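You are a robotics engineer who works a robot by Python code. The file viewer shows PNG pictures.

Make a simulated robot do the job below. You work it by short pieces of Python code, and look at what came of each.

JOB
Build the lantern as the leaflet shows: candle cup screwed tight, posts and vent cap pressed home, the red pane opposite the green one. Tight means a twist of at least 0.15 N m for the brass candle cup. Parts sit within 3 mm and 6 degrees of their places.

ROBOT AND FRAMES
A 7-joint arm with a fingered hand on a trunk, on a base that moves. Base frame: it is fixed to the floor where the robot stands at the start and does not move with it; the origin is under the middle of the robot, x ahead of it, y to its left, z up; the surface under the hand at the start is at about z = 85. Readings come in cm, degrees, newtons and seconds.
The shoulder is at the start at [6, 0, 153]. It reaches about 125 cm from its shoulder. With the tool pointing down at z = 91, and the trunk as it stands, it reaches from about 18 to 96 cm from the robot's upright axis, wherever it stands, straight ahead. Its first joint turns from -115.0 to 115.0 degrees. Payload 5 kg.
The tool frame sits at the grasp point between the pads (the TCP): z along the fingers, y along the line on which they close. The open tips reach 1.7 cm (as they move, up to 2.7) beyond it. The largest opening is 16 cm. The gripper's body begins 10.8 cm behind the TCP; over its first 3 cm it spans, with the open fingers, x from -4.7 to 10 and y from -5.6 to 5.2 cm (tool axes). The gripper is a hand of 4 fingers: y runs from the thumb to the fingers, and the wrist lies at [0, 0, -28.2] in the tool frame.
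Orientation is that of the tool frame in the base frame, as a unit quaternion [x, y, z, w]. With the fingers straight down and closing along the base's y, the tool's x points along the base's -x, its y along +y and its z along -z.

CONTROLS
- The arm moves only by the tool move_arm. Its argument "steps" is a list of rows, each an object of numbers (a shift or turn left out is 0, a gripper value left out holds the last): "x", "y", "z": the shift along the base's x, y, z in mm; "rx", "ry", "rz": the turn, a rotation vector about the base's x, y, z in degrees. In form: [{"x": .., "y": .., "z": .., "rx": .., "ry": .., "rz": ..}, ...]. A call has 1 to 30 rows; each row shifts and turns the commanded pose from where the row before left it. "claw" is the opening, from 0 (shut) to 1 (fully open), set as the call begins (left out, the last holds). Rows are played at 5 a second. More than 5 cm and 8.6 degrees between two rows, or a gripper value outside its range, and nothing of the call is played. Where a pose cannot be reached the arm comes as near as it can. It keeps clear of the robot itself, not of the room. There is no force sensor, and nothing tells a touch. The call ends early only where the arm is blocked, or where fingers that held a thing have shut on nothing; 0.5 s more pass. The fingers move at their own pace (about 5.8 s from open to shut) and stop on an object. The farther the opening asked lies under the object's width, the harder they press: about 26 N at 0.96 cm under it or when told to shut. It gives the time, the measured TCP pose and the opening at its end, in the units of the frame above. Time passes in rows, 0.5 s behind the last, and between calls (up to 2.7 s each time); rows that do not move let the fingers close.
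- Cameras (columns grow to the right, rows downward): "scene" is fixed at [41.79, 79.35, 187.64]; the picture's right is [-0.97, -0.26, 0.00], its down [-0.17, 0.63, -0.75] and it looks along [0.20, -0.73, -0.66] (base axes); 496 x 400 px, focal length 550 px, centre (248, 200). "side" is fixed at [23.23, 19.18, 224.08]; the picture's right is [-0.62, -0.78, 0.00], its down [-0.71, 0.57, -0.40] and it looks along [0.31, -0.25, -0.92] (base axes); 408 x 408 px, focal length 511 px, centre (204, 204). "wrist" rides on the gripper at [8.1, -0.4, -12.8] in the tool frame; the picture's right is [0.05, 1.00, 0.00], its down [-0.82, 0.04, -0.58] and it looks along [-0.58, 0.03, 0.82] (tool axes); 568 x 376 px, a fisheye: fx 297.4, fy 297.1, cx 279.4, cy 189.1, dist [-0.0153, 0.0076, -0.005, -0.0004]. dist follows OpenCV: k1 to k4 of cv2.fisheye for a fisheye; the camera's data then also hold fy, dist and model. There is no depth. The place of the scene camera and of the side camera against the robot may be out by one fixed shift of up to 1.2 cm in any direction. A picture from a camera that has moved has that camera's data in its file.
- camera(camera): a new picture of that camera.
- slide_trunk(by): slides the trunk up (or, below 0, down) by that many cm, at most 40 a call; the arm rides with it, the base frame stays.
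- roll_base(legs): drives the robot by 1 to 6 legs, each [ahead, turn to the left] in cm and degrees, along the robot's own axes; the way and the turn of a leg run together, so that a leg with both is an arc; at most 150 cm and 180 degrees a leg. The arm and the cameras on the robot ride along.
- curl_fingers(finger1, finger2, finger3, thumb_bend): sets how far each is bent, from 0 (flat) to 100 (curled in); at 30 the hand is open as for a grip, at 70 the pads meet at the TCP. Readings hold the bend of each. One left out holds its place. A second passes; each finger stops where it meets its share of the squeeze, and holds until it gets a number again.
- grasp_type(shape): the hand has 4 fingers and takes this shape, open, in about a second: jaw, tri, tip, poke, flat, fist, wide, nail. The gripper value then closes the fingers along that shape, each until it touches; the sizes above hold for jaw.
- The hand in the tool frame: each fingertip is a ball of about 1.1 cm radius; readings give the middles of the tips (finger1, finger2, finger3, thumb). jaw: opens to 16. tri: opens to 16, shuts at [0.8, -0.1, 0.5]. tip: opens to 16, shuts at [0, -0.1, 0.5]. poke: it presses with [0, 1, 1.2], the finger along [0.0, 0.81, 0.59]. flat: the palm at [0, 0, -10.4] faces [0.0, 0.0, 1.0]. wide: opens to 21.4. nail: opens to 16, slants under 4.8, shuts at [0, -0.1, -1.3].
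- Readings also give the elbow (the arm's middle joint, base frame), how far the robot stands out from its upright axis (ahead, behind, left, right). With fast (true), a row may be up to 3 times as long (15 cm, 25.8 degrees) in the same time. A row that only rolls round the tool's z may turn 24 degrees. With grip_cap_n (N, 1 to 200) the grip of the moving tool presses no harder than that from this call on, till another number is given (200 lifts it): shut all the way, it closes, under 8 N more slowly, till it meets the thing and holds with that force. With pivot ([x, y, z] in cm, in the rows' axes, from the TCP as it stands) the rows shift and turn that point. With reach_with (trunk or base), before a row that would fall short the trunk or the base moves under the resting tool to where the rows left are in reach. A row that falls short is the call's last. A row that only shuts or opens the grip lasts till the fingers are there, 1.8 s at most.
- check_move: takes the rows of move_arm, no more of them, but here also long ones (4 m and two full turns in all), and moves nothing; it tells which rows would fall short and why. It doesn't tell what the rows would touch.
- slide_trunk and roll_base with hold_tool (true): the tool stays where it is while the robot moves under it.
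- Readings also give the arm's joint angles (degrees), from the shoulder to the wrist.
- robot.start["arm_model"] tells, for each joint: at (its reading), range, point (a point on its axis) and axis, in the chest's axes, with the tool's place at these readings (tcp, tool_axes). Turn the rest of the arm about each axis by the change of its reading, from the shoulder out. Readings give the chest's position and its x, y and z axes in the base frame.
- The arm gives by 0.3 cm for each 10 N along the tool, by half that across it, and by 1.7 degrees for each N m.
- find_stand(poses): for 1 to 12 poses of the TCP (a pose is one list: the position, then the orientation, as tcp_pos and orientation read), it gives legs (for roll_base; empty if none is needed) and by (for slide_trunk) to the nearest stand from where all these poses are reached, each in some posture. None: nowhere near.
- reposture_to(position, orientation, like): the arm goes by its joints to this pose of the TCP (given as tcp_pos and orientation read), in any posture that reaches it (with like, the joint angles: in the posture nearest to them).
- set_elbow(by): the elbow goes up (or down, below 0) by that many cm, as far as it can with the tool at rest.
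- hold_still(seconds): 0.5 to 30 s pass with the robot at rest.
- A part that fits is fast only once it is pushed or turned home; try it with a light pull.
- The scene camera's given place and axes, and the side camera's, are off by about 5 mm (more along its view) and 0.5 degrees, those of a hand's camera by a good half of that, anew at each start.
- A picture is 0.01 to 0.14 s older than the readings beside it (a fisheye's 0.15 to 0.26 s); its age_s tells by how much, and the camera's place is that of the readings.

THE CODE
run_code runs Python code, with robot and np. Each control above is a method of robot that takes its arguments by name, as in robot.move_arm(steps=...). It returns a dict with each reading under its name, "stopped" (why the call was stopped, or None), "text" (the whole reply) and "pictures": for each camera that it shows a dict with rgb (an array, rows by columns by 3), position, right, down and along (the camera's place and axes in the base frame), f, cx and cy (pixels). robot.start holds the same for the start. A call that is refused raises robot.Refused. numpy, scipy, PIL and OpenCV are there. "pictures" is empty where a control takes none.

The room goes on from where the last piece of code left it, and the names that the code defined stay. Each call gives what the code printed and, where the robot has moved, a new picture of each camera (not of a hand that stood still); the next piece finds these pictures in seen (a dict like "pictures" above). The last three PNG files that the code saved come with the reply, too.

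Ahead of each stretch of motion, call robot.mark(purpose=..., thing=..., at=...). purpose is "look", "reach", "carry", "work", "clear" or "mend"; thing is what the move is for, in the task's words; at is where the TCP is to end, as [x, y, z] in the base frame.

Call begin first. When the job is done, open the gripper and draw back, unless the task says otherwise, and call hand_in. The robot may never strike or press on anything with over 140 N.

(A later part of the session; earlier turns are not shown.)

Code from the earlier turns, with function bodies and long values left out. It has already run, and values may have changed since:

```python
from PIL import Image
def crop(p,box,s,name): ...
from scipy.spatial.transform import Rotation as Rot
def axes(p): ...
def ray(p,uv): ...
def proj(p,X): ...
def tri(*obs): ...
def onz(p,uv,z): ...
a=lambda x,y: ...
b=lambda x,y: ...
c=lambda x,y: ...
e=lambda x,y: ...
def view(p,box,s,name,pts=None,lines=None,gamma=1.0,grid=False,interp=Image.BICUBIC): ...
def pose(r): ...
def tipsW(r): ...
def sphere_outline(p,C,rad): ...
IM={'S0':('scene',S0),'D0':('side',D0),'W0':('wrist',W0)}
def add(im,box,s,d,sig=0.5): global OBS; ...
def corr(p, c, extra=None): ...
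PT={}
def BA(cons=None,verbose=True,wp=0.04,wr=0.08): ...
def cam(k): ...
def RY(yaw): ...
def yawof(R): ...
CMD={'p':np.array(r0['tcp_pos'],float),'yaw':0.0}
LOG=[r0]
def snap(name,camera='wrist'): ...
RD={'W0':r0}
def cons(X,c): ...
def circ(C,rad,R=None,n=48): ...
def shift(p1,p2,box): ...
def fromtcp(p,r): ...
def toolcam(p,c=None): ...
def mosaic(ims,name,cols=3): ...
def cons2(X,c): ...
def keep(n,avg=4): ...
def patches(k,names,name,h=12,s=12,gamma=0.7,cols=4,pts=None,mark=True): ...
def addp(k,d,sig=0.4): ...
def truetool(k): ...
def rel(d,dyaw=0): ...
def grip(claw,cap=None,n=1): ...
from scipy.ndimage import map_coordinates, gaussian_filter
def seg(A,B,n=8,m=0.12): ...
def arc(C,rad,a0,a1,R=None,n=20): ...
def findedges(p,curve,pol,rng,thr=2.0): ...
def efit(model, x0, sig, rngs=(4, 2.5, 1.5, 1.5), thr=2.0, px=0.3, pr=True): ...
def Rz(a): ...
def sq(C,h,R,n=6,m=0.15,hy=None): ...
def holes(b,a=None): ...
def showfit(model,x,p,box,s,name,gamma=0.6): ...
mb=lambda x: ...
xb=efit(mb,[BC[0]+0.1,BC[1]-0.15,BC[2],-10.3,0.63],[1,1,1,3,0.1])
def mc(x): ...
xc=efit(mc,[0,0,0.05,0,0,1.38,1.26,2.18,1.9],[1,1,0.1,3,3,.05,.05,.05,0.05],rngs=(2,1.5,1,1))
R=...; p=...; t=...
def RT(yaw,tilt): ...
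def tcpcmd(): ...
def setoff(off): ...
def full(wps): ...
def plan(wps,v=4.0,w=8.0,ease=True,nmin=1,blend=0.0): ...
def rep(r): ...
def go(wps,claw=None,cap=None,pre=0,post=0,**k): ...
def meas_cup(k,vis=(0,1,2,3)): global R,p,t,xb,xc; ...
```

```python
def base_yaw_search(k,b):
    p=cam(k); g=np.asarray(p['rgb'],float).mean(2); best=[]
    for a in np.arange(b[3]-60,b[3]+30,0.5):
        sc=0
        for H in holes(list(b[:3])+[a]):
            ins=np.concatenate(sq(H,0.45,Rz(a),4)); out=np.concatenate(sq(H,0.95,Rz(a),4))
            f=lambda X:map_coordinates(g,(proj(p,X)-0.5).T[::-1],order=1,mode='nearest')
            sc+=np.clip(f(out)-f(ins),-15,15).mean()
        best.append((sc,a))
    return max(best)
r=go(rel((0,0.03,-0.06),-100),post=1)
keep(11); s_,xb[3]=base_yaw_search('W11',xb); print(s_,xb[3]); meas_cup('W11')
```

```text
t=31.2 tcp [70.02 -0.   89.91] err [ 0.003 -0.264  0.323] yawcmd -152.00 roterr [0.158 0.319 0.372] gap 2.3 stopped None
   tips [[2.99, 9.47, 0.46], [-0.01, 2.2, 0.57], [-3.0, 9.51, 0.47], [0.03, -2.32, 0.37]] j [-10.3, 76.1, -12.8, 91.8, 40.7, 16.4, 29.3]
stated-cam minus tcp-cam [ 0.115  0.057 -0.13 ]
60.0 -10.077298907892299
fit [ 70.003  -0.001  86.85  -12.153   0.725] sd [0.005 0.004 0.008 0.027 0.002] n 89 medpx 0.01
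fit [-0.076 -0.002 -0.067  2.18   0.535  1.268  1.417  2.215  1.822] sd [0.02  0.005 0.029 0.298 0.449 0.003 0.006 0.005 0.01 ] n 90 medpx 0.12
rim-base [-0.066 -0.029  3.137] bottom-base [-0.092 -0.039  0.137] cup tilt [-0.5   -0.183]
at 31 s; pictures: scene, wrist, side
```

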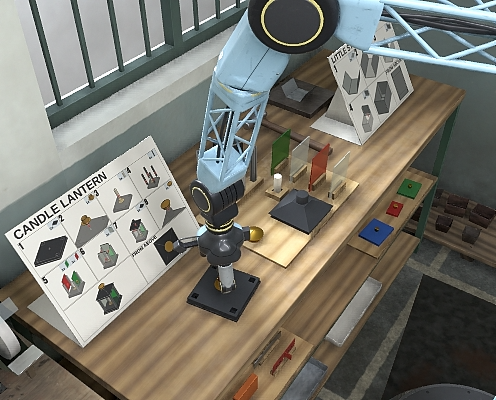

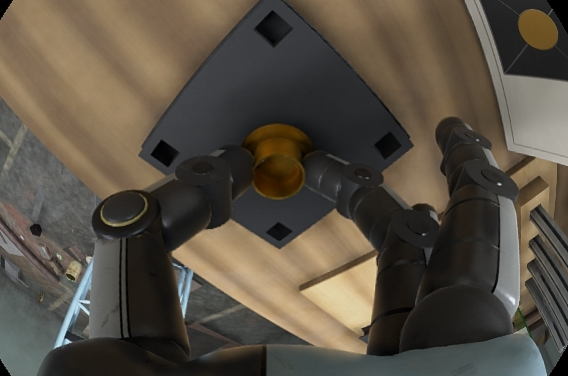

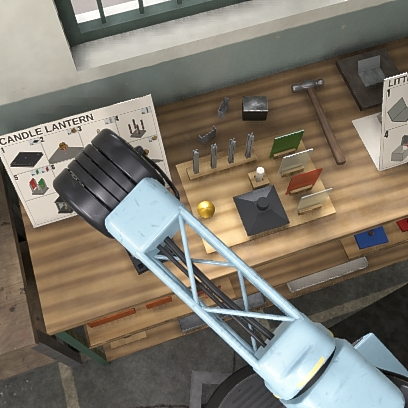

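```python
def hp(k,box,s=6,sg=2.5,gain=8):
    g=np.log(np.asarray(IM[k][1]['rgb'],float)[...,:2].mean(2)+10); h=gaussian_filter(g,0.6)-gaussian_filter(g,sg)
    im=Image.fromarray((128+128*gain*h).clip(0,255).astype(np.uint8)).crop(box); return im.resize((im.width*s,im.height*s),Image.BICUBIC).convert('RGB')
bx=(238,118,318,202)
mosaic([view(cam(k),bx,6,None,gamma=0.6) for k in ['W9','W10','W11']]+[hp(k,bx) for k in ['W9','W10','W11']],'a.png')
print(r['text'])
```

```text
clock: 31.2
tcp_pos: [70.02, -0.0, 89.91]
orientation: [0.969, 0.245, -0.004, 0.02]
finger_gap: 2.3
shape: tip
bend: [27.0, 65.0, 27.0, 64.0]
fingertips: [[2.99, 9.47, 0.46], [-0.01, 2.2, 0.57], [-3.0, 9.51, 0.47], [0.03, -2.32, 0.37]]
joint angles: [-10.3, 76.1, -12.8, 91.8, 40.7, 16.4, 29.3]
elbow: [54.79, 7.87, 161.03]
joints allow a turn about the tool's z of: [160.0, -290.0]
trunk travel left (down, up): [-88.5, 10.5]
robot x, y, heading: [-0.09, 0.07, -0.0]
stands out: [79.7, 31.0, 35.1, 35.0]
chest position: [-0.07, 1.15, 153.15]
chest axes: [[1.0, 0.0, 0.0005], [0.0, 1.0, -0.0072], [-0.0005, 0.0072, 1.0]]
at 31 s; pictures: a.png
```

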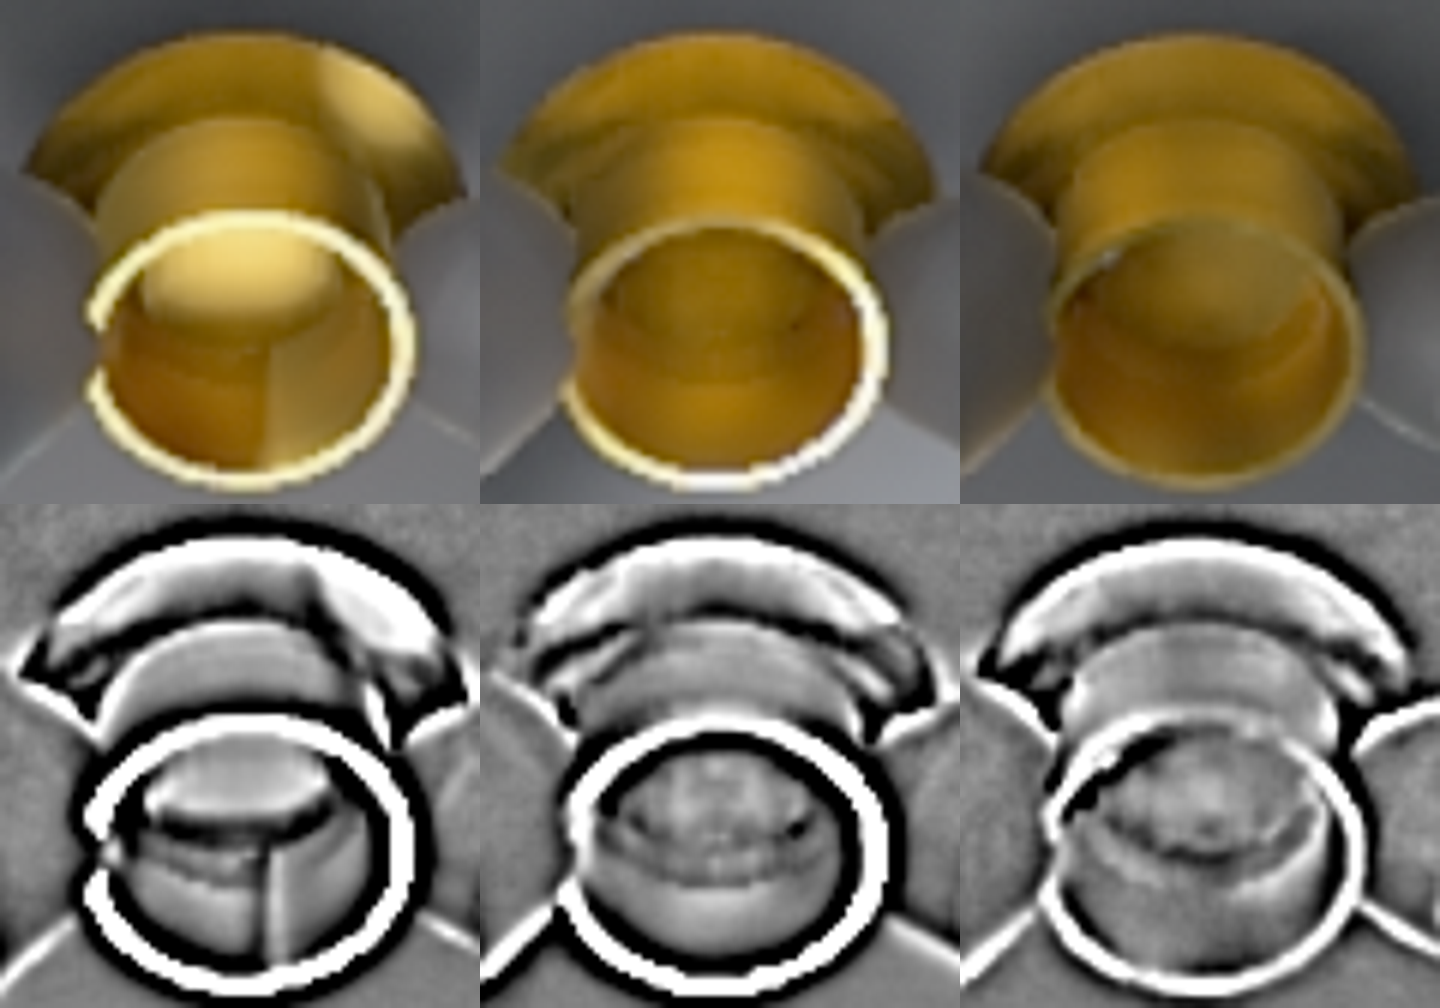

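```python
r=go(rel((0,0,-0.04),-70),post=1)
keep(12); s_,xb[3]=base_yaw_search('W12',xb); print(s_,xb[3]); meas_cup('W12'); print(t[2]-xb[2]); print(r['text'])
```

```text
t=33.7 tcp [70.03 -0.   89.89] err [-0.032 -0.155  0.343] yawcmd -222.00 roterr [0.266 0.026 0.372] gap 2.3 stopped None
   tips [[2.99, 9.47, 0.46], [-0.07, 2.22, 0.6], [-3.0, 9.51, 0.47], [0.02, -2.4, 0.33]] j [-19.6, 80.1, -26.2, 89.9, 63.8, 29.0, 84.6]
stated-cam minus tcp-cam [ 0.057 -0.024 -0.079]
52.8741010536679 -9.653369592402356
fit [ 70.003   0.006  86.845 -11.911   0.73 ] sd [0.004 0.004 0.009 0.03  0.003] n 86 medpx 0.12
fit [-0.115  0.02  -0.025  2.062  1.362  1.267  1.432  2.215  1.823] sd [0.014 0.003 0.023 0.233 0.253 0.003 0.003 0.005 0.01 ] n 110 medpx 0.12
rim-base [-0.074  0.071  3.081] bottom-base [-0.068  0.052  0.081] cup tilt [ 0.118 -0.35 ]
3.0523170349145943
clock: 33.7
tcp_pos: [70.03, -0.0, 89.89]
orientation: [0.934, -0.355, -0.015, 0.015]
finger_gap: 2.3
shape: tip
bend: [27.0, 65.0, 27.0, 64.0]
fingertips: [[2.99, 9.47, 0.46], [-0.07, 2.22, 0.6], [-3.0, 9.51, 0.47], [0.02, -2.4, 0.33]]
joint angles: [-19.6, 80.1, -26.2, 89.9, 63.8, 29.0, 84.6]
elbow: [53.55, 14.79, 157.63]
joints allow a turn about the tool's z of: [90.0, -360.0]
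trunk travel left (down, up): [-88.5, 10.5]
robot x, y, heading: [-0.08, 0.07, -0.0]
stands out: [79.6, 31.0, 35.1, 35.0]
chest position: [-0.09, 1.08, 153.13]
chest axes: [[1.0, 0.0002, 0.0006], [-0.0002, 1.0, -0.0075], [-0.0006, 0.0075, 1.0]]
at 34 s; pictures: scene, wrist, side
```

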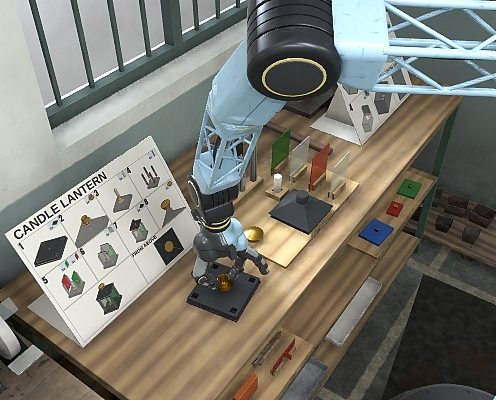

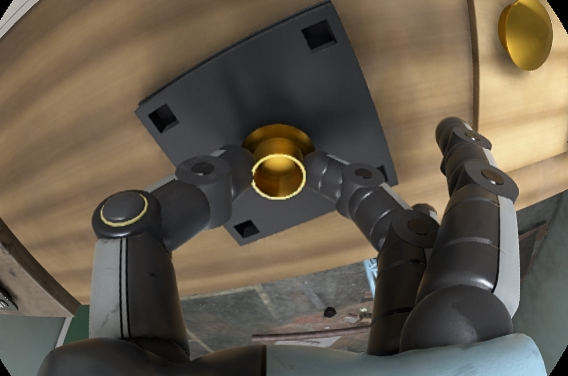

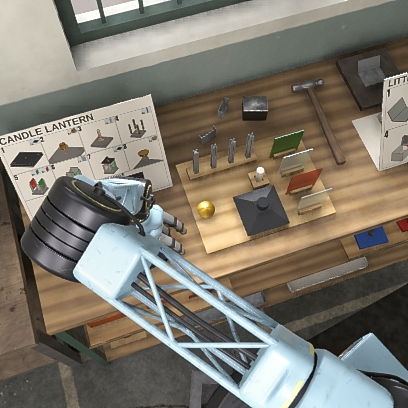

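```python
r=go(rel((0.03,-0.04,-0.02),-75),post=1)
keep(13); s_,xb[3]=base_yaw_search('W13',xb); print(s_,xb[3]); meas_cup('W13'); print(t[2]-xb[2]); print(r['text'])
```

```text
t=36.4 tcp [70.02  0.02 89.91] err [ 0.025 -0.015  0.383] yawcmd -297.00 roterr [ 0.034 -0.383  0.081] gap 2.27 stopped None
   tips [[2.99, 9.47, 0.46], [0.05, 2.06, 0.62], [-3.0, 9.51, 0.47], [-0.02, -2.48, 0.43]] j [-23.9, 83.1, -33.6, 90.4, 78.3, 36.9, 150.3]
stated-cam minus tcp-cam [-0.061 -0.059 -0.131]
45.17801593621675 -9.911410122432244
fit [ 70.008   0.036  86.846 -12.178   0.735] sd [0.005 0.005 0.011 0.041 0.003] n 73 medpx 0.14
fit [-0.085  0.011 -0.028  1.744  0.884  1.27   1.428  2.215  1.824] sd [0.02  0.003 0.032 0.233 0.329 0.005 0.006 0.005 0.011] n 110 medpx 0.12
rim-base [0.041 0.058 3.09 ] bottom-base [0.028 0.07  0.09 ] cup tilt [-0.266  0.237]
3.060444322694039
clock: 36.4
tcp_pos: [70.02, 0.02, 89.91]
orientation: [-0.523, 0.852, 0.02, -0.002]
finger_gap: 2.27
shape: tip
bend: [27.0, 65.0, 27.0, 64.0]
fingertips: [[2.99, 9.47, 0.46], [0.05, 2.06, 0.62], [-3.0, 9.51, 0.47], [-0.02, -2.48, 0.43]]
joint angles: [-23.9, 83.1, -33.6, 90.4, 78.3, 36.9, 150.3]
elbow: [52.51, 18.08, 155.62]
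joints allow a turn about the tool's z of: [20.0, -360.0]
trunk travel left (down, up): [-88.5, 10.5]
robot x, y, heading: [-0.08, 0.07, -0.0]
stands out: [77.9, 31.0, 35.1, 35.0]
chest position: [-0.18, 1.29, 153.15]
chest axes: [[1.0, -0.0001, 0.0004], [0.0001, 1.0, -0.0082], [-0.0004, 0.0082, 1.0]]
at 36 s; pictures: scene, wrist, side
```

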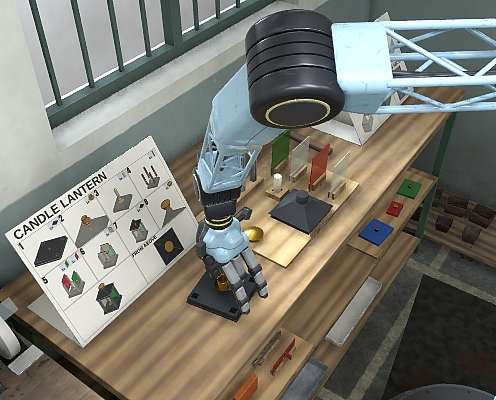

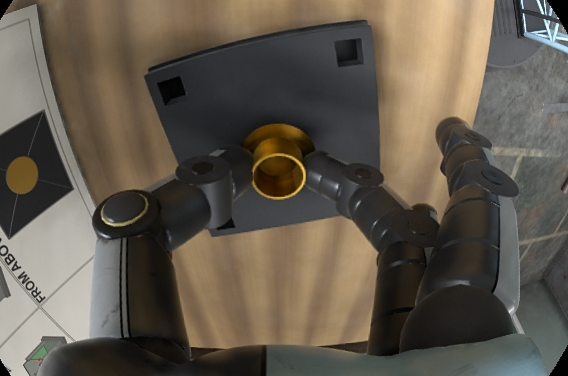

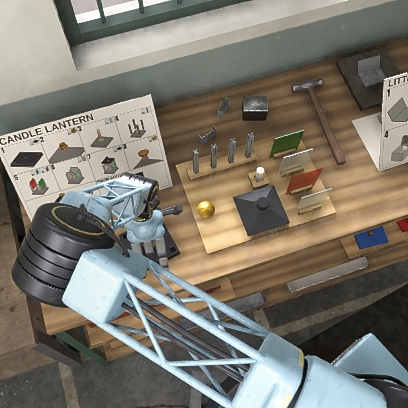

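```python
HA=5.0
def visible(p,X,r,extra=[]):
    return True
def cup_h(k,yaw0,vis=(0,1,2,3)):
    p=cam(k); t,R=truetool(k)
    m=lambda x:[(p,c,0) for i,H in enumerate(holes(x)) if i in vis for c in sq(H,x[4],Rz(x[3]))]
    b=efit(m,[t[0]-0.02,t[1],t[2]-3.15,yaw0,0.725],[1,1,1,3,0.01],rngs=(3,2,1.5,1),pr=False)
    Rc=RY(yawof(R))
    def m2(x):
        C=b[:3]+[0,0,x[0]]+Rc.apply([0,x[5],0])
        return [(p,arc(C,x[1],-60,240,Rc,40),1),(p,arc(C,x[2],-60,240,Rc,40),-1),(p,arc(C-[0,0,x[0]-x[4]],x[3],-65,75,Rc,30),0)]
    x=efit(m2,[3.33,1.255,1.42,2.2,1.5,0],[1,.05,.05,.001,1,0.1],rngs=(2,1.5,1,1),pr=False)
    print(k,'base',b[:4],'cup',x,'tool-base yaw %.2f'%(yawof(R)-b[3]))
    return b
for k,y0 in [('W9',-10.2),('W10',-12.1),('W11',-12.1),('W12',-12),('W13',-12.1)]: b_=cup_h(k,y0)
for y in [128,-52,-152,-222,-297]: print(yawof(RT(y,[-2.4,-0.8])))
```

```text
W9 base [ 69.943  -0.006  86.672 -10.211] cup [ 3.344  1.255  1.421  2.2    1.54  -0.013] tool-base yaw 138.12
W10 base [ 70.025  -0.023  86.763 -12.086] cup [ 3.276  1.255  1.422  2.2    1.454 -0.027] tool-base yaw -39.56
W11 base [ 69.974  -0.02   86.786 -12.154] cup [ 3.263  1.267  1.411  2.2    1.448 -0.014] tool-base yaw -139.50
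W12 base [ 69.976   0.026  86.781 -11.912] cup [ 3.246  1.254  1.416  2.2    1.426 -0.012] tool-base yaw 150.21
W13 base [ 70.019   0.068  86.782 -12.182] cup [ 3.207  1.268  1.42   2.2    1.374 -0.017] tool-base yaw 75.24
128.01676714582712
-51.983232854172876
-151.98323285417288
138.01676714582715
63.016767145827124
at 36 s; pictures: none, as the robot has not moved
```

```python
setoff([0,0,0]); print(CMD)
BP=np.array([69.99,0.01,86.78,-12.1])
def roll(dyaw,post=0):
    rows=plan([rel((0,0,0),dyaw)],w=20); rows=[{'rz':a['rz']} for a in rows]+[{'x':0}]*post
    r=robot.move_arm(steps=rows); LOG.append(r); CMD['yaw']+=dyaw; rep(r)
    if r['stopped']: print(r['text']); raise RuntimeError
    return r
r=go([69.97,0.12,90.0,CMD['yaw'],0,0],claw=0.28,nmin=2)
try: r=roll(410)
except robot.Refused as e: print(e); r=go(rel((0,0,0),410))
keep(14); b_=cup_h('W14',-12.1); print(truetool('W14')[0]-b_[:3])
```

```text
{'p': array([69.995,  0.035, 89.527]), 'yaw': -297.0, 'tilt': array([-2.4, -0.8]), 'off': array([0., 0., 0.])}
t=38.0 tcp [69.99  0.11 90.14] err [ 0.02 -0.01  0.14] yawcmd -297.00 roterr [ 0.293  0.18  -0.07 ] gap 4.44 stopped None
   tips [[2.96, 12.43, -1.44], [0.02, 3.28, 0.58], [-2.98, 12.29, -1.37], [-0.01, -3.58, 0.35]] j [-24.9, 82.4, -33.4, 92.0, 79.6, 34.4, 149.5]
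t=43.1 tcp [69.89  0.11 90.03] err [-0.08 -0.01  0.03] yawcmd 113.00 roterr [-0.191  0.127  0.256] gap 4.42 stopped None
   tips [[2.96, 12.41, -1.45], [0.02, 3.28, 0.58], [-2.99, 12.43, -1.33], [-0.01, -3.58, 0.35]] j [20.7, 79.3, 25.9, 92.1, -69.9, 27.0, -151.1]
stated-cam minus tcp-cam [ 0.02  -0.079  0.064]
W14 base [ 69.698   0.334  86.707 -12.763] cup [ 3.236  1.218  1.416  2.2    1.555 -0.006] tool-base yaw 126.00
[ 0.193 -0.227  3.321]
at 43 s; pictures: scene, wrist, side
```

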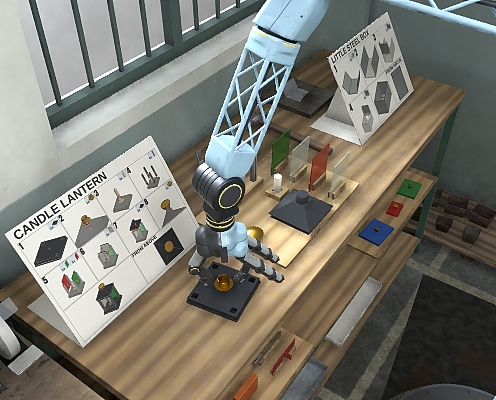

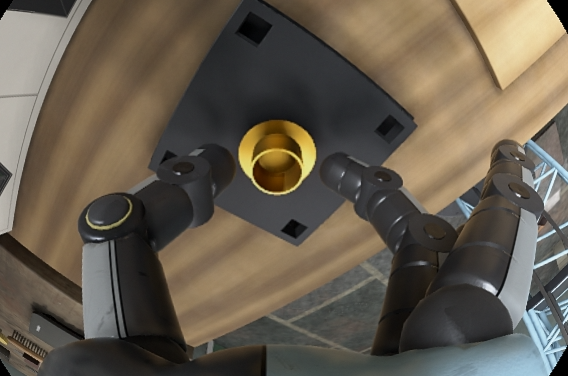

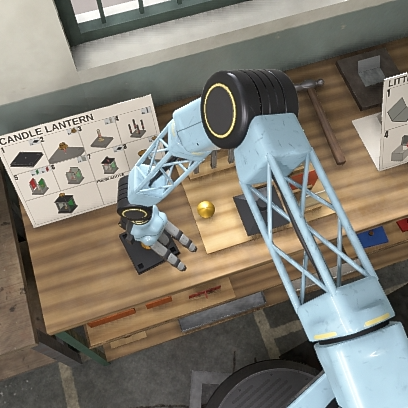

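```python
print(shift(IM['S12'][1],IM['S14'][1],(182,292,250,328)),shift(IM['S0'][1],IM['S14'][1],(182,292,250,328)))
r=go(rel((-0.19,0.22,-0.1)),nmin=1)
r=grip(0,22)
keep(15); b_=cup_h('W15',-12.7); print(truetool('W15')[0]-b_[:3])
d=truetool('W15')[0]-b_[:3]
```

```text
(array([ 0.028, -0.002], dtype=float32), 0.9988303119275284) (array([ 0.103, -0.034], dtype=float32), 0.9862835538155887)
t=43.5 tcp [69.74  0.19 90.01] err [-0.04 -0.15  0.11] yawcmd 113.00 roterr [-0.191  0.126  0.001] gap 4.42 stopped None
   tips [[2.96, 12.41, -1.45], [0.02, 3.28, 0.58], [-2.99, 12.43, -1.33], [-0.01, -3.58, 0.35]] j [20.4, 79.3, 25.6, 92.2, -70.0, 26.7, -150.4]
t=46.0 tcp [69.75  0.29 89.95] err [-0.03 -0.05  0.05] yawcmd 113.00 roterr [-0.223  0.285  0.001] gap 2.32 stopped None
   tips [[3.03, 9.69, 0.17], [0.01, 2.21, 0.68], [-2.92, 9.7, 0.22], [0.03, -2.41, 0.28]] j [20.4, 79.4, 25.8, 92.0, -69.7, 27.1, -150.7]
stated-cam minus tcp-cam [ 0.287 -0.05  -0.05 ]
W15 base [ 69.694   0.299  86.895 -14.222] cup [3.229 1.2   1.397 2.2   1.558 0.059] tool-base yaw 127.13
[ 0.072 -0.005  3.052]
at 46 s; pictures: scene, wrist, side
```

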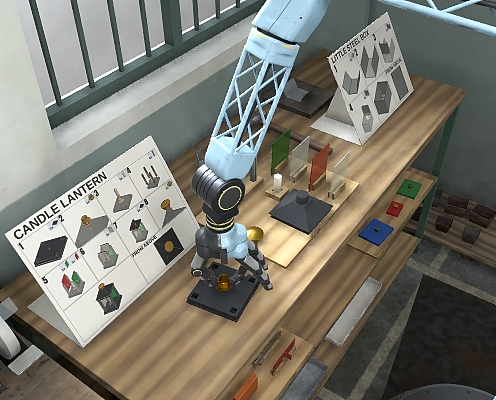

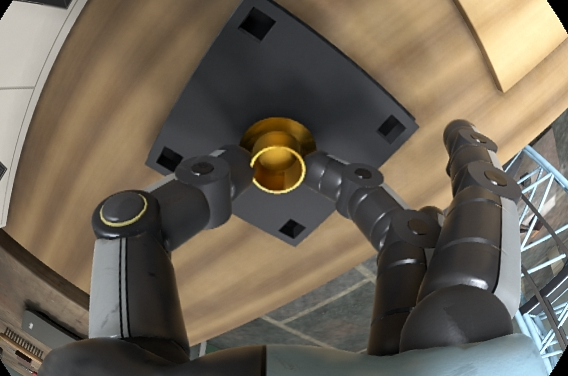

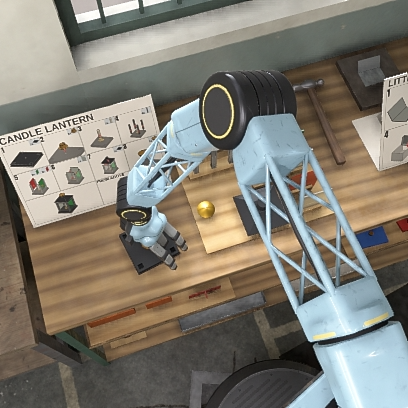

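```python
from scipy.optimize import minimize
def fingermask(r):
    # image regions hidden by the hand (coarse capsules in the tool frame)
    T=np.array(r['fingertips']); caps=[]
    th=T[3]; caps+=[(th,th+[0,-2.2,-1.6],1.45),(th+[0,-2.2,-1.6],np.array([0,min(-6.6,th[1]-2.5),-5.2]),1.6),(np.array([0,min(-6.6,th[1]-2.5),-5.2]),np.array([0,-4.6,-11]),1.7)]
    for f in T[:3]:
        k=np.array([f[0],max(5.6,f[1]*0.62+2.5),-4.5]); caps+=[(f,k,1.35),(k,np.array([f[0],4.5,-11]),1.4)]
    return caps
def hidden(k,X):
    p=cam(k); t,R=truetool(k); o=p['position']; X=np.atleast_2d(X); D=X-o; L=np.linalg.norm(D,axis=1); D=D/L[:,None]; h=proj(p,X)[:,1]>338
    for A,B,rad in fingermask(RD[k]):
        for s in np.linspace(0,1,8):
            C=t+R.apply(A+(B-A)*s)-o; a=D@C; h|=(np.linalg.norm(C-a[:,None]*D,axis=1)<rad)&(a<L+0.5)
    return h
def fitbase(k,b0,vis=(0,1,2,3),search=True,show=None):
    p=cam(k); g=gaussian_filter(np.log(np.asarray(p['rgb'],float).mean(2)+5),1.0)
    f=lambda X:map_coordinates(g,(proj(p,X)-0.5).T[::-1],order=1,mode='nearest')
    b0=np.array(b0[:4],float)
    use=[i for i in vis if hidden(k,np.concatenate(sq(holes(b0)[i],0.8,Rz(b0[3]),3))).mean()<0.3]
    if search:
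        def sc(b): return -sum((f(np.concatenate(sq(holes(b)[i],0.92,Rz(b[3]),4)))-f(np.concatenate(sq(holes(b)[i],0.5,Rz(b[3]),4)))).clip(-.3,.3).mean() for i in use)+0.01*np.sum(((b-b0)/[.3,.3,.15,3])**2)
        cands=[b0+[dx,dy,0,da] for dx in (-.3,0,.3) for dy in (-.3,0,.3) for da in (-3,0,3)]
        b1=min(cands,key=sc); b0=minimize(sc,b1,method='Nelder-Mead',options={'initial_simplex':np.vstack([b1,b1+np.diag([.1,.1,.1,1])]),'xatol':.01,'fatol':1e-3}).x
    m=lambda x:[(p,c,0) for i in use for c in sq(holes(x)[i],0.725,Rz(x[3]))]
    print('holes used',use,end=' '); b=efit(m,b0,[.5,.5,.2,2],rngs=(2.5,1.5,1,1))
    if show: showfit(m,b,p,(100,0,460,300),4,show)
    return b
for k in ['W13','W14','W15']:
    b=fitbase(k,BP,show='a.png'); t,R=truetool(k); print(k,'tool-base',t-b[:3],'axis in tool',R.inv().apply(b[:3]+[0,0,3.2]-t))
```

```text
holes used [0, 1, 3] fit [ 69.847  -0.043  86.805 -10.556] sd [0.009 0.006 0.016 0.063] n 49 medpx 0.25
W13 tool-base [0.173 0.057 3.101] axis in tool [ 0.127  0.132 -0.097]
holes used [0, 2, 3] fit [70.044 -0.066 86.662 -9.376] sd [0.007 0.006 0.013 0.056] n 54 medpx 0.13
W14 tool-base [-0.152  0.172  3.366] axis in tool [ 0.218 -0.072  0.166]
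holes used [0, 2, 3] fit [ 69.948   0.008  86.774 -10.189] sd [0.005 0.006 0.01  0.039] n 67 medpx 0.13
W15 tool-base [-0.181  0.285  3.173] axis in tool [ 0.333 -0.056 -0.027]
at 46 s; pictures: a.png
```

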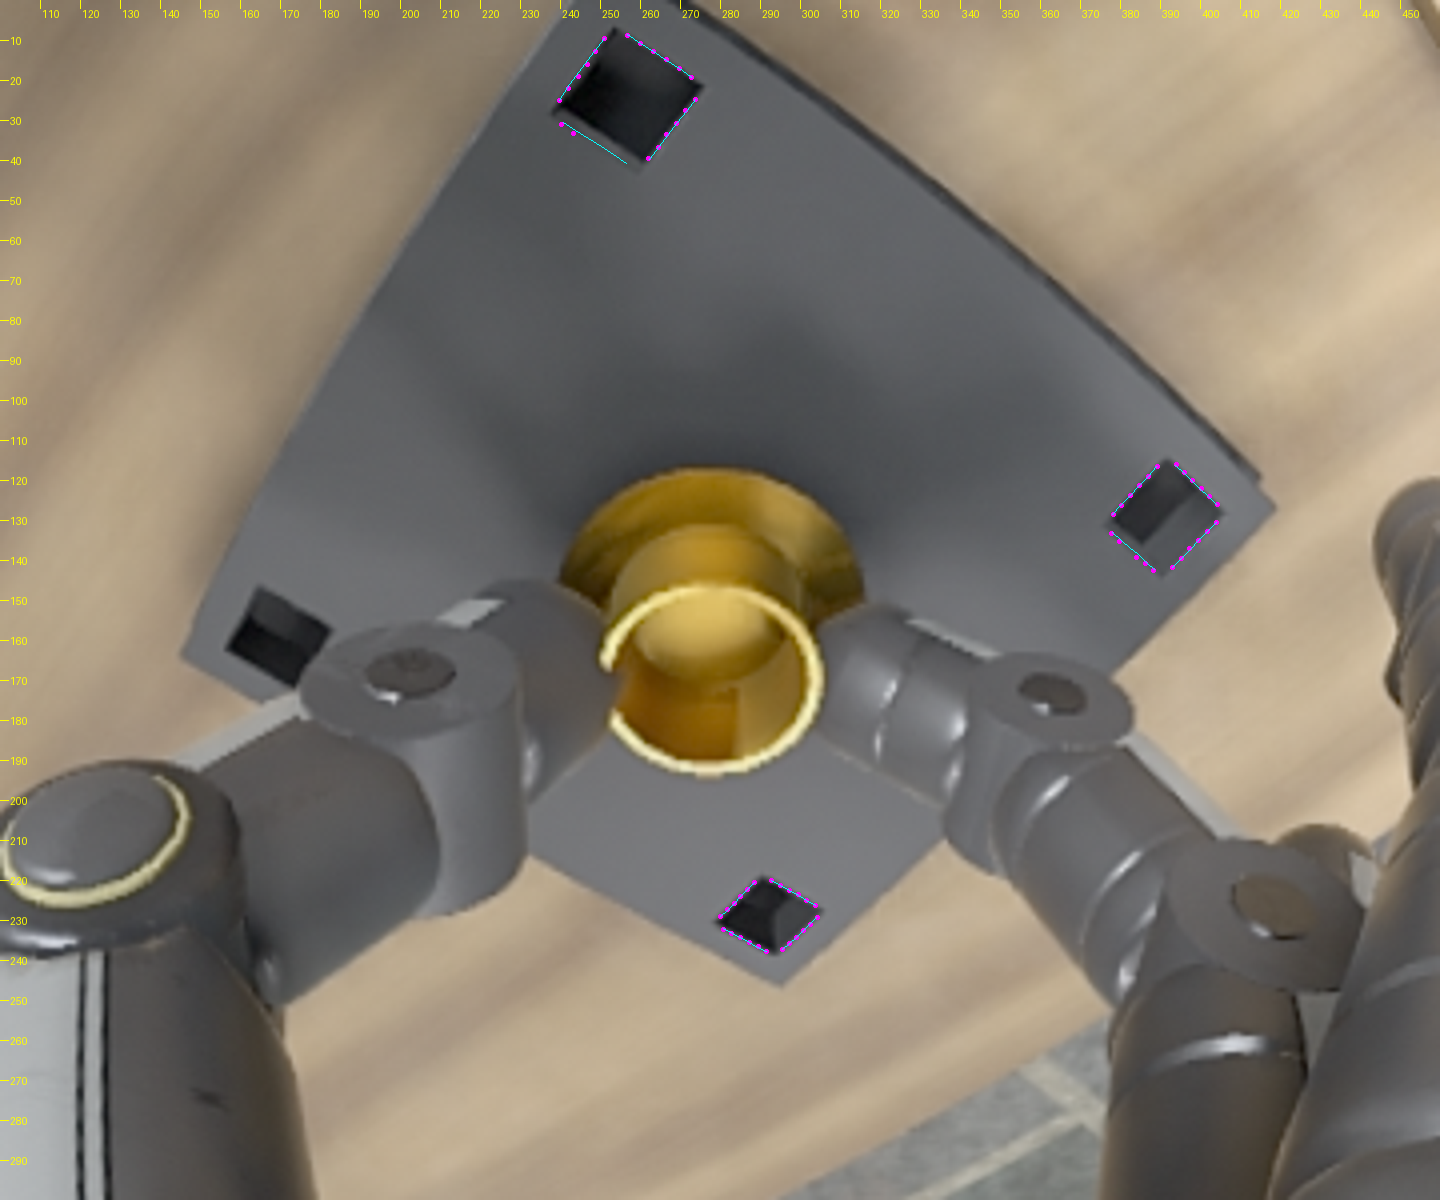

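```python
for k in ['S8','S9','S10','S11','S12','S14','S15']: print(k,shift(IM['S0'][1],IM[k][1],(222,302,246,326)),shift(IM['S0'][1],IM[k][1],(183,290,203,308)))
ims=[]
for k,n in [('W10','trayB'),('W11','trayB'),('W10','roofd'),('W14','trayB'),('W15','trayB')]:
    p=cam(k);u=np.round(proj(p,PT[n])); ims.append(view(p,(u[0]-20,u[1]-20,u[0]+20,u[1]+20),10,None,pts=[PT[n]],gamma=0.7))
mosaic(ims,'a.png')
b=fitbase('W11',[70,0,86.78,-12.1],show='b.png')
b=fitbase('W14',[70,0,86.7,-10.2],search=False,show='c.png')
```

```text
S8 (array([-0.095, -0.103], dtype=float32), 0.9956614505310839) (array([ 0.031, -0.068], dtype=float32), 0.9981174581122622)
S9 (array([-0.138, -0.03 ], dtype=float32), 0.9957958437435064) (array([ 0.006, -0.054], dtype=float32), 0.9950321306415171)
S10 (array([-0.103, -0.034], dtype=float32), 0.9974631680756103) (array([3.454, 0.916], dtype=float32), 0.8309711415027229)
S11 (array([-0.097, -0.171], dtype=float32), 0.9881196288609883) (array([ 0.015, -0.016], dtype=float32), 0.9982407474253784)
S12 (array([-0.133, -0.031], dtype=float32), 0.994857349330163) (array([-0.013, -0.157], dtype=float32), 0.9858329645670841)
S14 (array([-0.136, -0.032], dtype=float32), 0.9978020798362878) (array([-0.013, -0.056], dtype=float32), 0.9973479319528877)
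S15 (array([-0.16 , -0.061], dtype=float32), 0.9950177905800067) (array([-0.029, -0.044], dtype=float32), 0.9978335892004475)
holes used [0, 1, 3] fit [ 69.976  -0.02   86.789 -12.155] sd [0.005 0.005 0.009 0.035] n 65 medpx 0.12
holes used [0, 2, 3] fit [69.984  0.034 86.644 -8.513] sd [0.006 0.006 0.012 0.043] n 72 medpx 0.25
at 46 s; pictures: a.png, b.png, c.png
```

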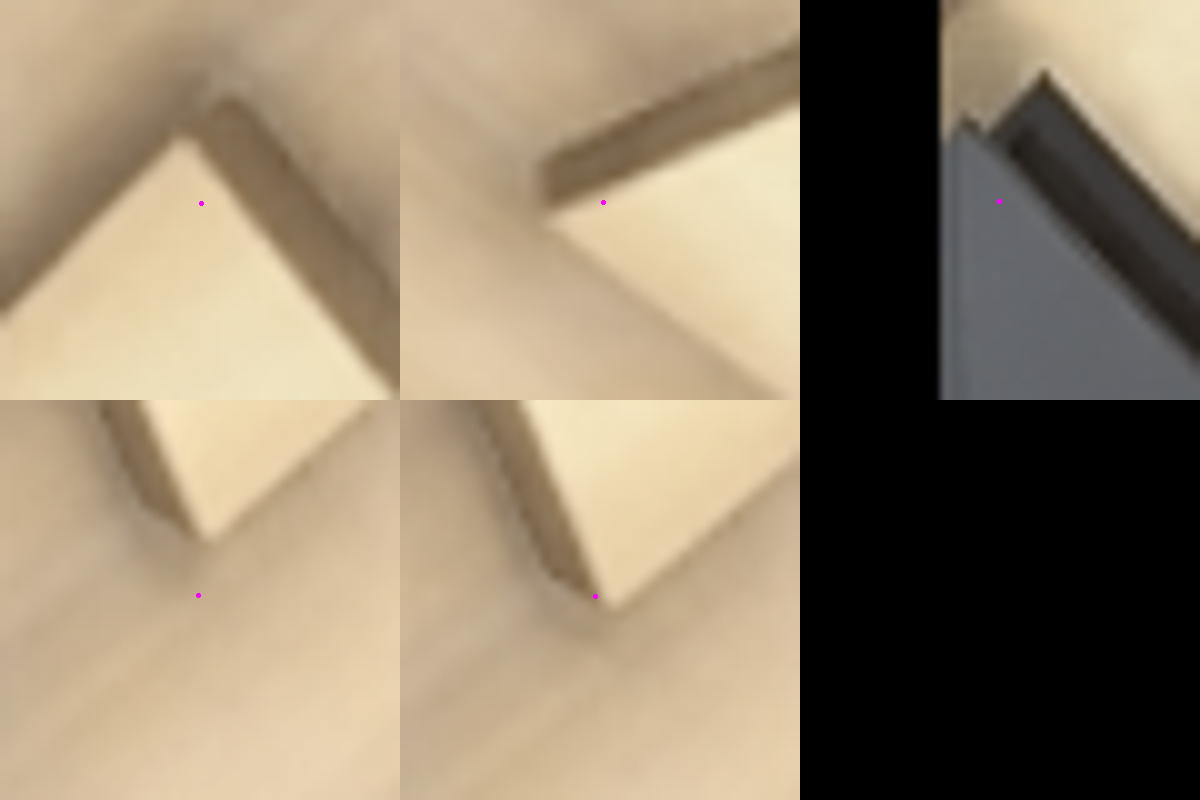

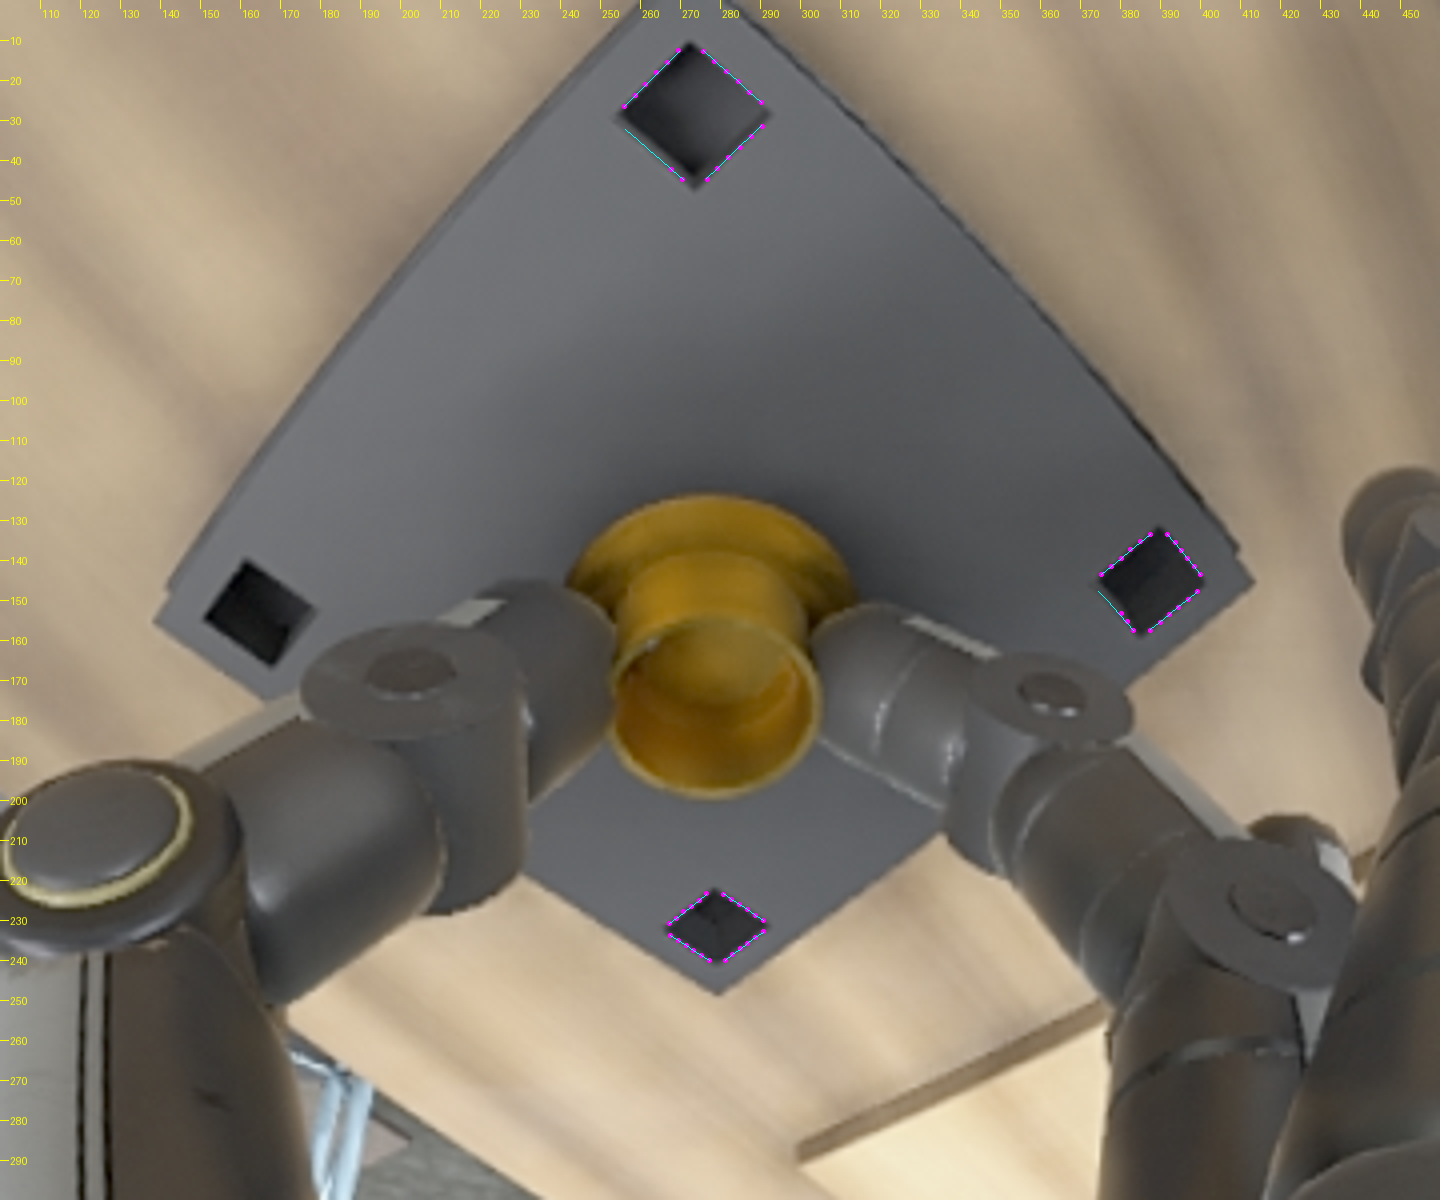

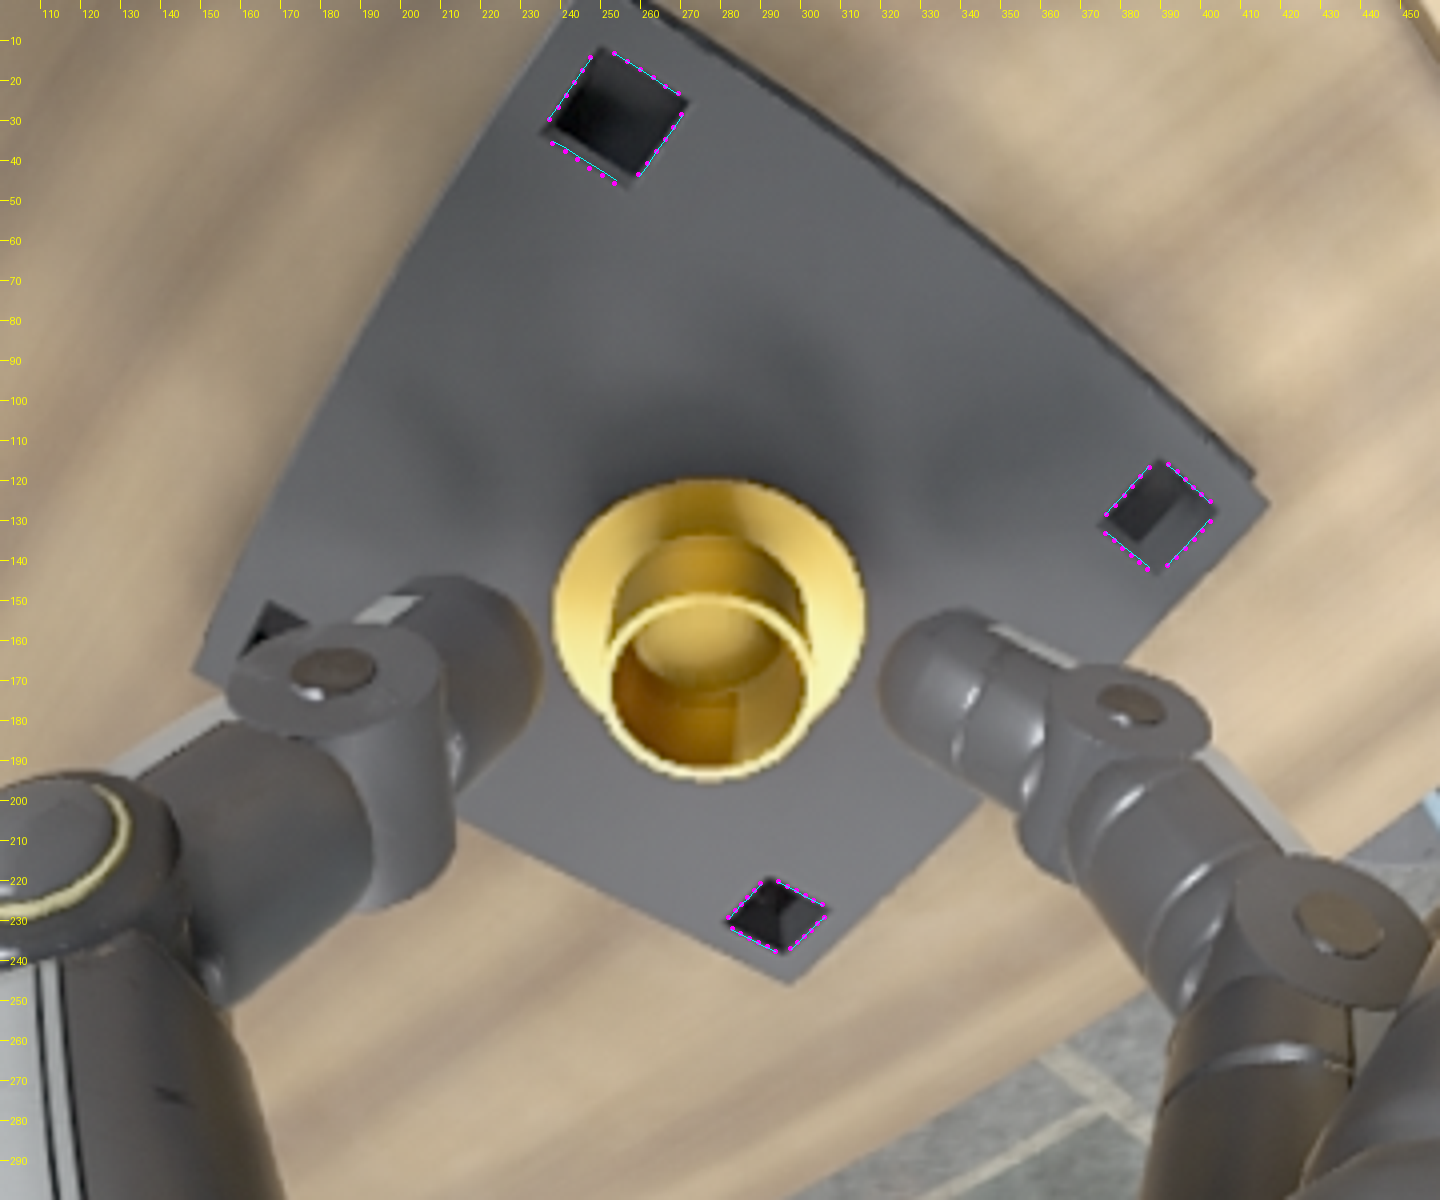

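```python
BP=np.array([69.98,0.0,86.76,-10.2])
def cup_h(k):
    p=cam(k); t,R=truetool(k); b=fitbase(k,BP)
    Rc=RY(yawof(R))
    def m2(x):
        C=b[:3]+[0,0,x[0]]+Rc.apply([0,x[5],0])
        return [(p,arc(C,x[1],-60,240,Rc,40),1),(p,arc(C,x[2],-60,240,Rc,40),-1),(p,arc(C-[0,0,x[0]-x[4]],x[3],-65,75,Rc,30),0)]
    x=efit(m2,[3.2,1.255,1.42,2.2,1.38,0],[1,.05,.05,.001,1,0.1],rngs=(2,1.5,1,1),pr=False)
    print(k,'base',b[:4],'cup',x,'axis in tool',R.inv().apply(b[:3]+[0,0,3.2]-t),'yaw lag %.2f'%((yawof(R)-b[3]+BP[3]-CMD['yaw']+180)%360-180))
    return b
cup_h('W15')
setoff([0.33,-0.056,0])
r=go([rel((0,0.05,-0.3),-10),rel((0,0.1,-0.35),-190)],post=3)
keep(16); b=cup_h('W16')
```

```text
holes used [0, 2, 3] fit [ 69.948   0.008  86.774 -10.186] sd [0.005 0.006 0.01  0.039] n 67 medpx 0.13
W15 base [ 69.948   0.008  86.774 -10.186] cup [ 3.228  1.257  1.411  2.2    1.416 -0.001] axis in tool [ 0.333 -0.056 -0.026] yaw lag -0.11
t=51.9 tcp [70.08 -0.33 89.84] err [-0.009 -0.179  0.29 ] yawcmd -77.00 roterr [-0.035 -0.412 -0.087] gap 2.38 stopped None
   tips [[2.95, 9.4, 0.4], [-0.07, 2.14, 0.54], [-2.92, 9.48, 0.48], [0.03, -2.41, 0.28]] j [0.8, 75.0, -0.3, 91.9, 3.0, 12.8, -16.7]
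stated-cam minus tcp-cam [0.076 0.124 0.041]
holes used [0, 1, 2] fit [ 69.958  -0.039  86.774 -10.283] sd [0.005 0.005 0.01  0.035] n 72 medpx 0.13
W16 base [ 69.958  -0.039  86.774 -10.283] cup [ 3.146  1.252  1.405  2.2    1.318 -0.019] axis in tool [ 0.312 -0.043 -0.134] yaw lag -0.04
at 52 s; pictures: scene, wrist, side
```

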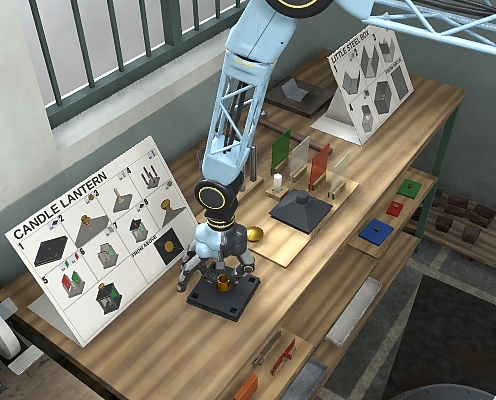

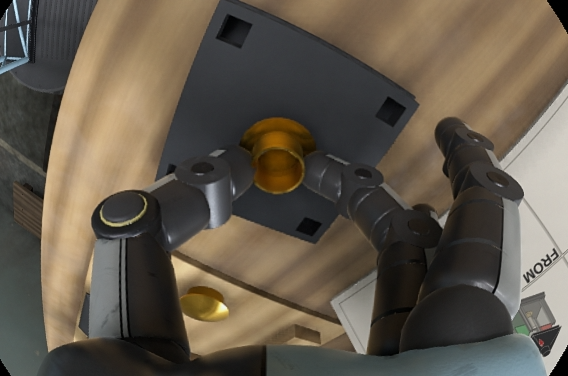

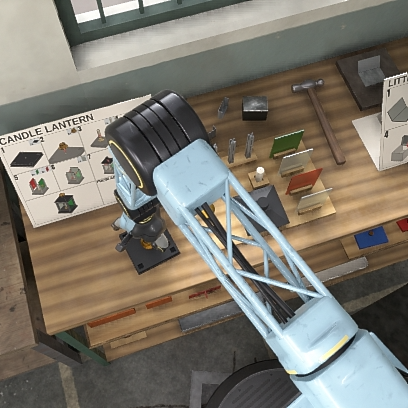

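```python
r=go(rel((0,-0.05,-0.05),-130),post=3)
keep(17); b=cup_h('W17')
```

```text
t=56.4 tcp [69.71  0.19 89.79] err [ 0.069 -0.018  0.29 ] yawcmd -207.00 roterr [-0.334  0.08   0.65 ] gap 2.27 stopped None
   tips [[2.95, 9.4, 0.4], [-0.07, 2.14, 0.54], [-2.92, 9.48, 0.48], [0.02, -2.42, 0.41]] j [-13.5, 77.1, -17.8, 92.2, 57.8, 20.8, 69.8]
stated-cam minus tcp-cam [ 0.109 -0.049 -0.188]
holes used [0, 1, 2] fit [70.013  0.057 86.749 -9.988] sd [0.005 0.005 0.012 0.037] n 60 medpx 0.13
W17 base [70.013  0.057 86.749 -9.988] cup [ 3.146  1.257  1.41   2.2    1.346 -0.015] axis in tool [ 0.351 -0.014 -0.146] yaw lag 0.40
at 56 s; pictures: scene, wrist, side
```

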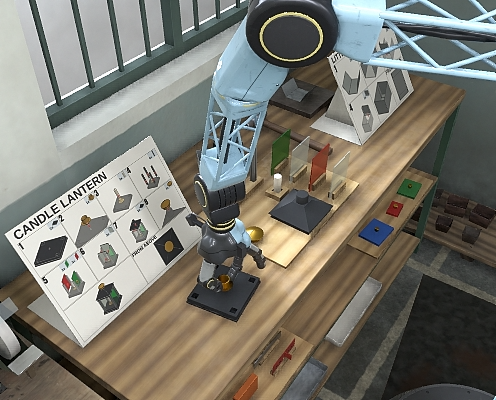

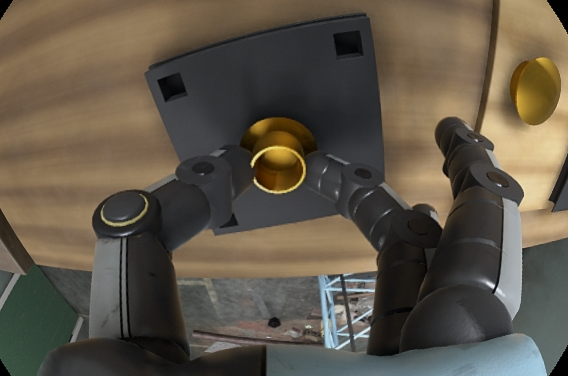

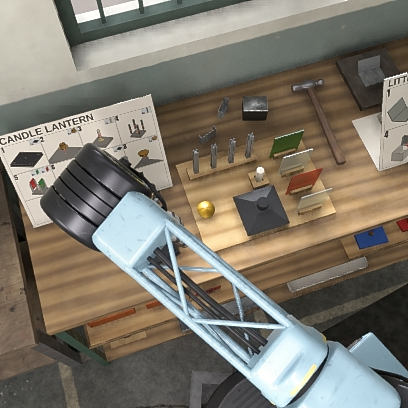

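```python
r=go(rel((0,0,-0.03),-45),post=3,w=6)
keep(18); b=cup_h('W18')
print(shift(IM['S0'][1],IM['S18'][1],(222,302,246,326)),shift(IM['S0'][1],IM['S18'][1],(183,290,203,308)))
for k in ['W16','W17','W18']: print(k,shift(IM['W15'][1],IM[k][1],(185,158,222,180))[0],shift(IM['W15'][1],IM[k][1],(350,163,380,185))[0])
```

```text
t=59.1 tcp [69.82  0.37 89.75] err [ 0.015 -0.035  0.28 ] yawcmd -252.00 roterr [-0.16  -0.025  0.392] gap 2.27 stopped None
   tips [[2.95, 9.4, 0.4], [-0.07, 2.14, 0.54], [-2.92, 9.48, 0.48], [0.02, -2.42, 0.41]] j [-19.2, 79.5, -25.2, 92.0, 70.4, 26.7, 107.6]
stated-cam minus tcp-cam [ 0.211 -0.1   -0.002]
holes used [0, 2, 3] fit [ 69.963   0.044  86.706 -10.111] sd [0.004 0.006 0.009 0.038] n 67 medpx 0.12
W18 base [ 69.963   0.044  86.706 -10.111] cup [ 3.132  1.256  1.411  2.2    1.32  -0.004] axis in tool [ 0.356 -0.028 -0.155] yaw lag 0.34
(array([-0.148, -0.045], dtype=float32), 0.9948747109362004) (array([-0.039, -0.014], dtype=float32), 0.9980264877088236)
W16 [1.496 0.065] [ 0.147 -0.024]
W17 [3.252 0.173] [-0.525  0.455]
W18 [ 0.542 -0.241] [-0.049 -0.071]
at 59 s; pictures: scene, wrist, side
```

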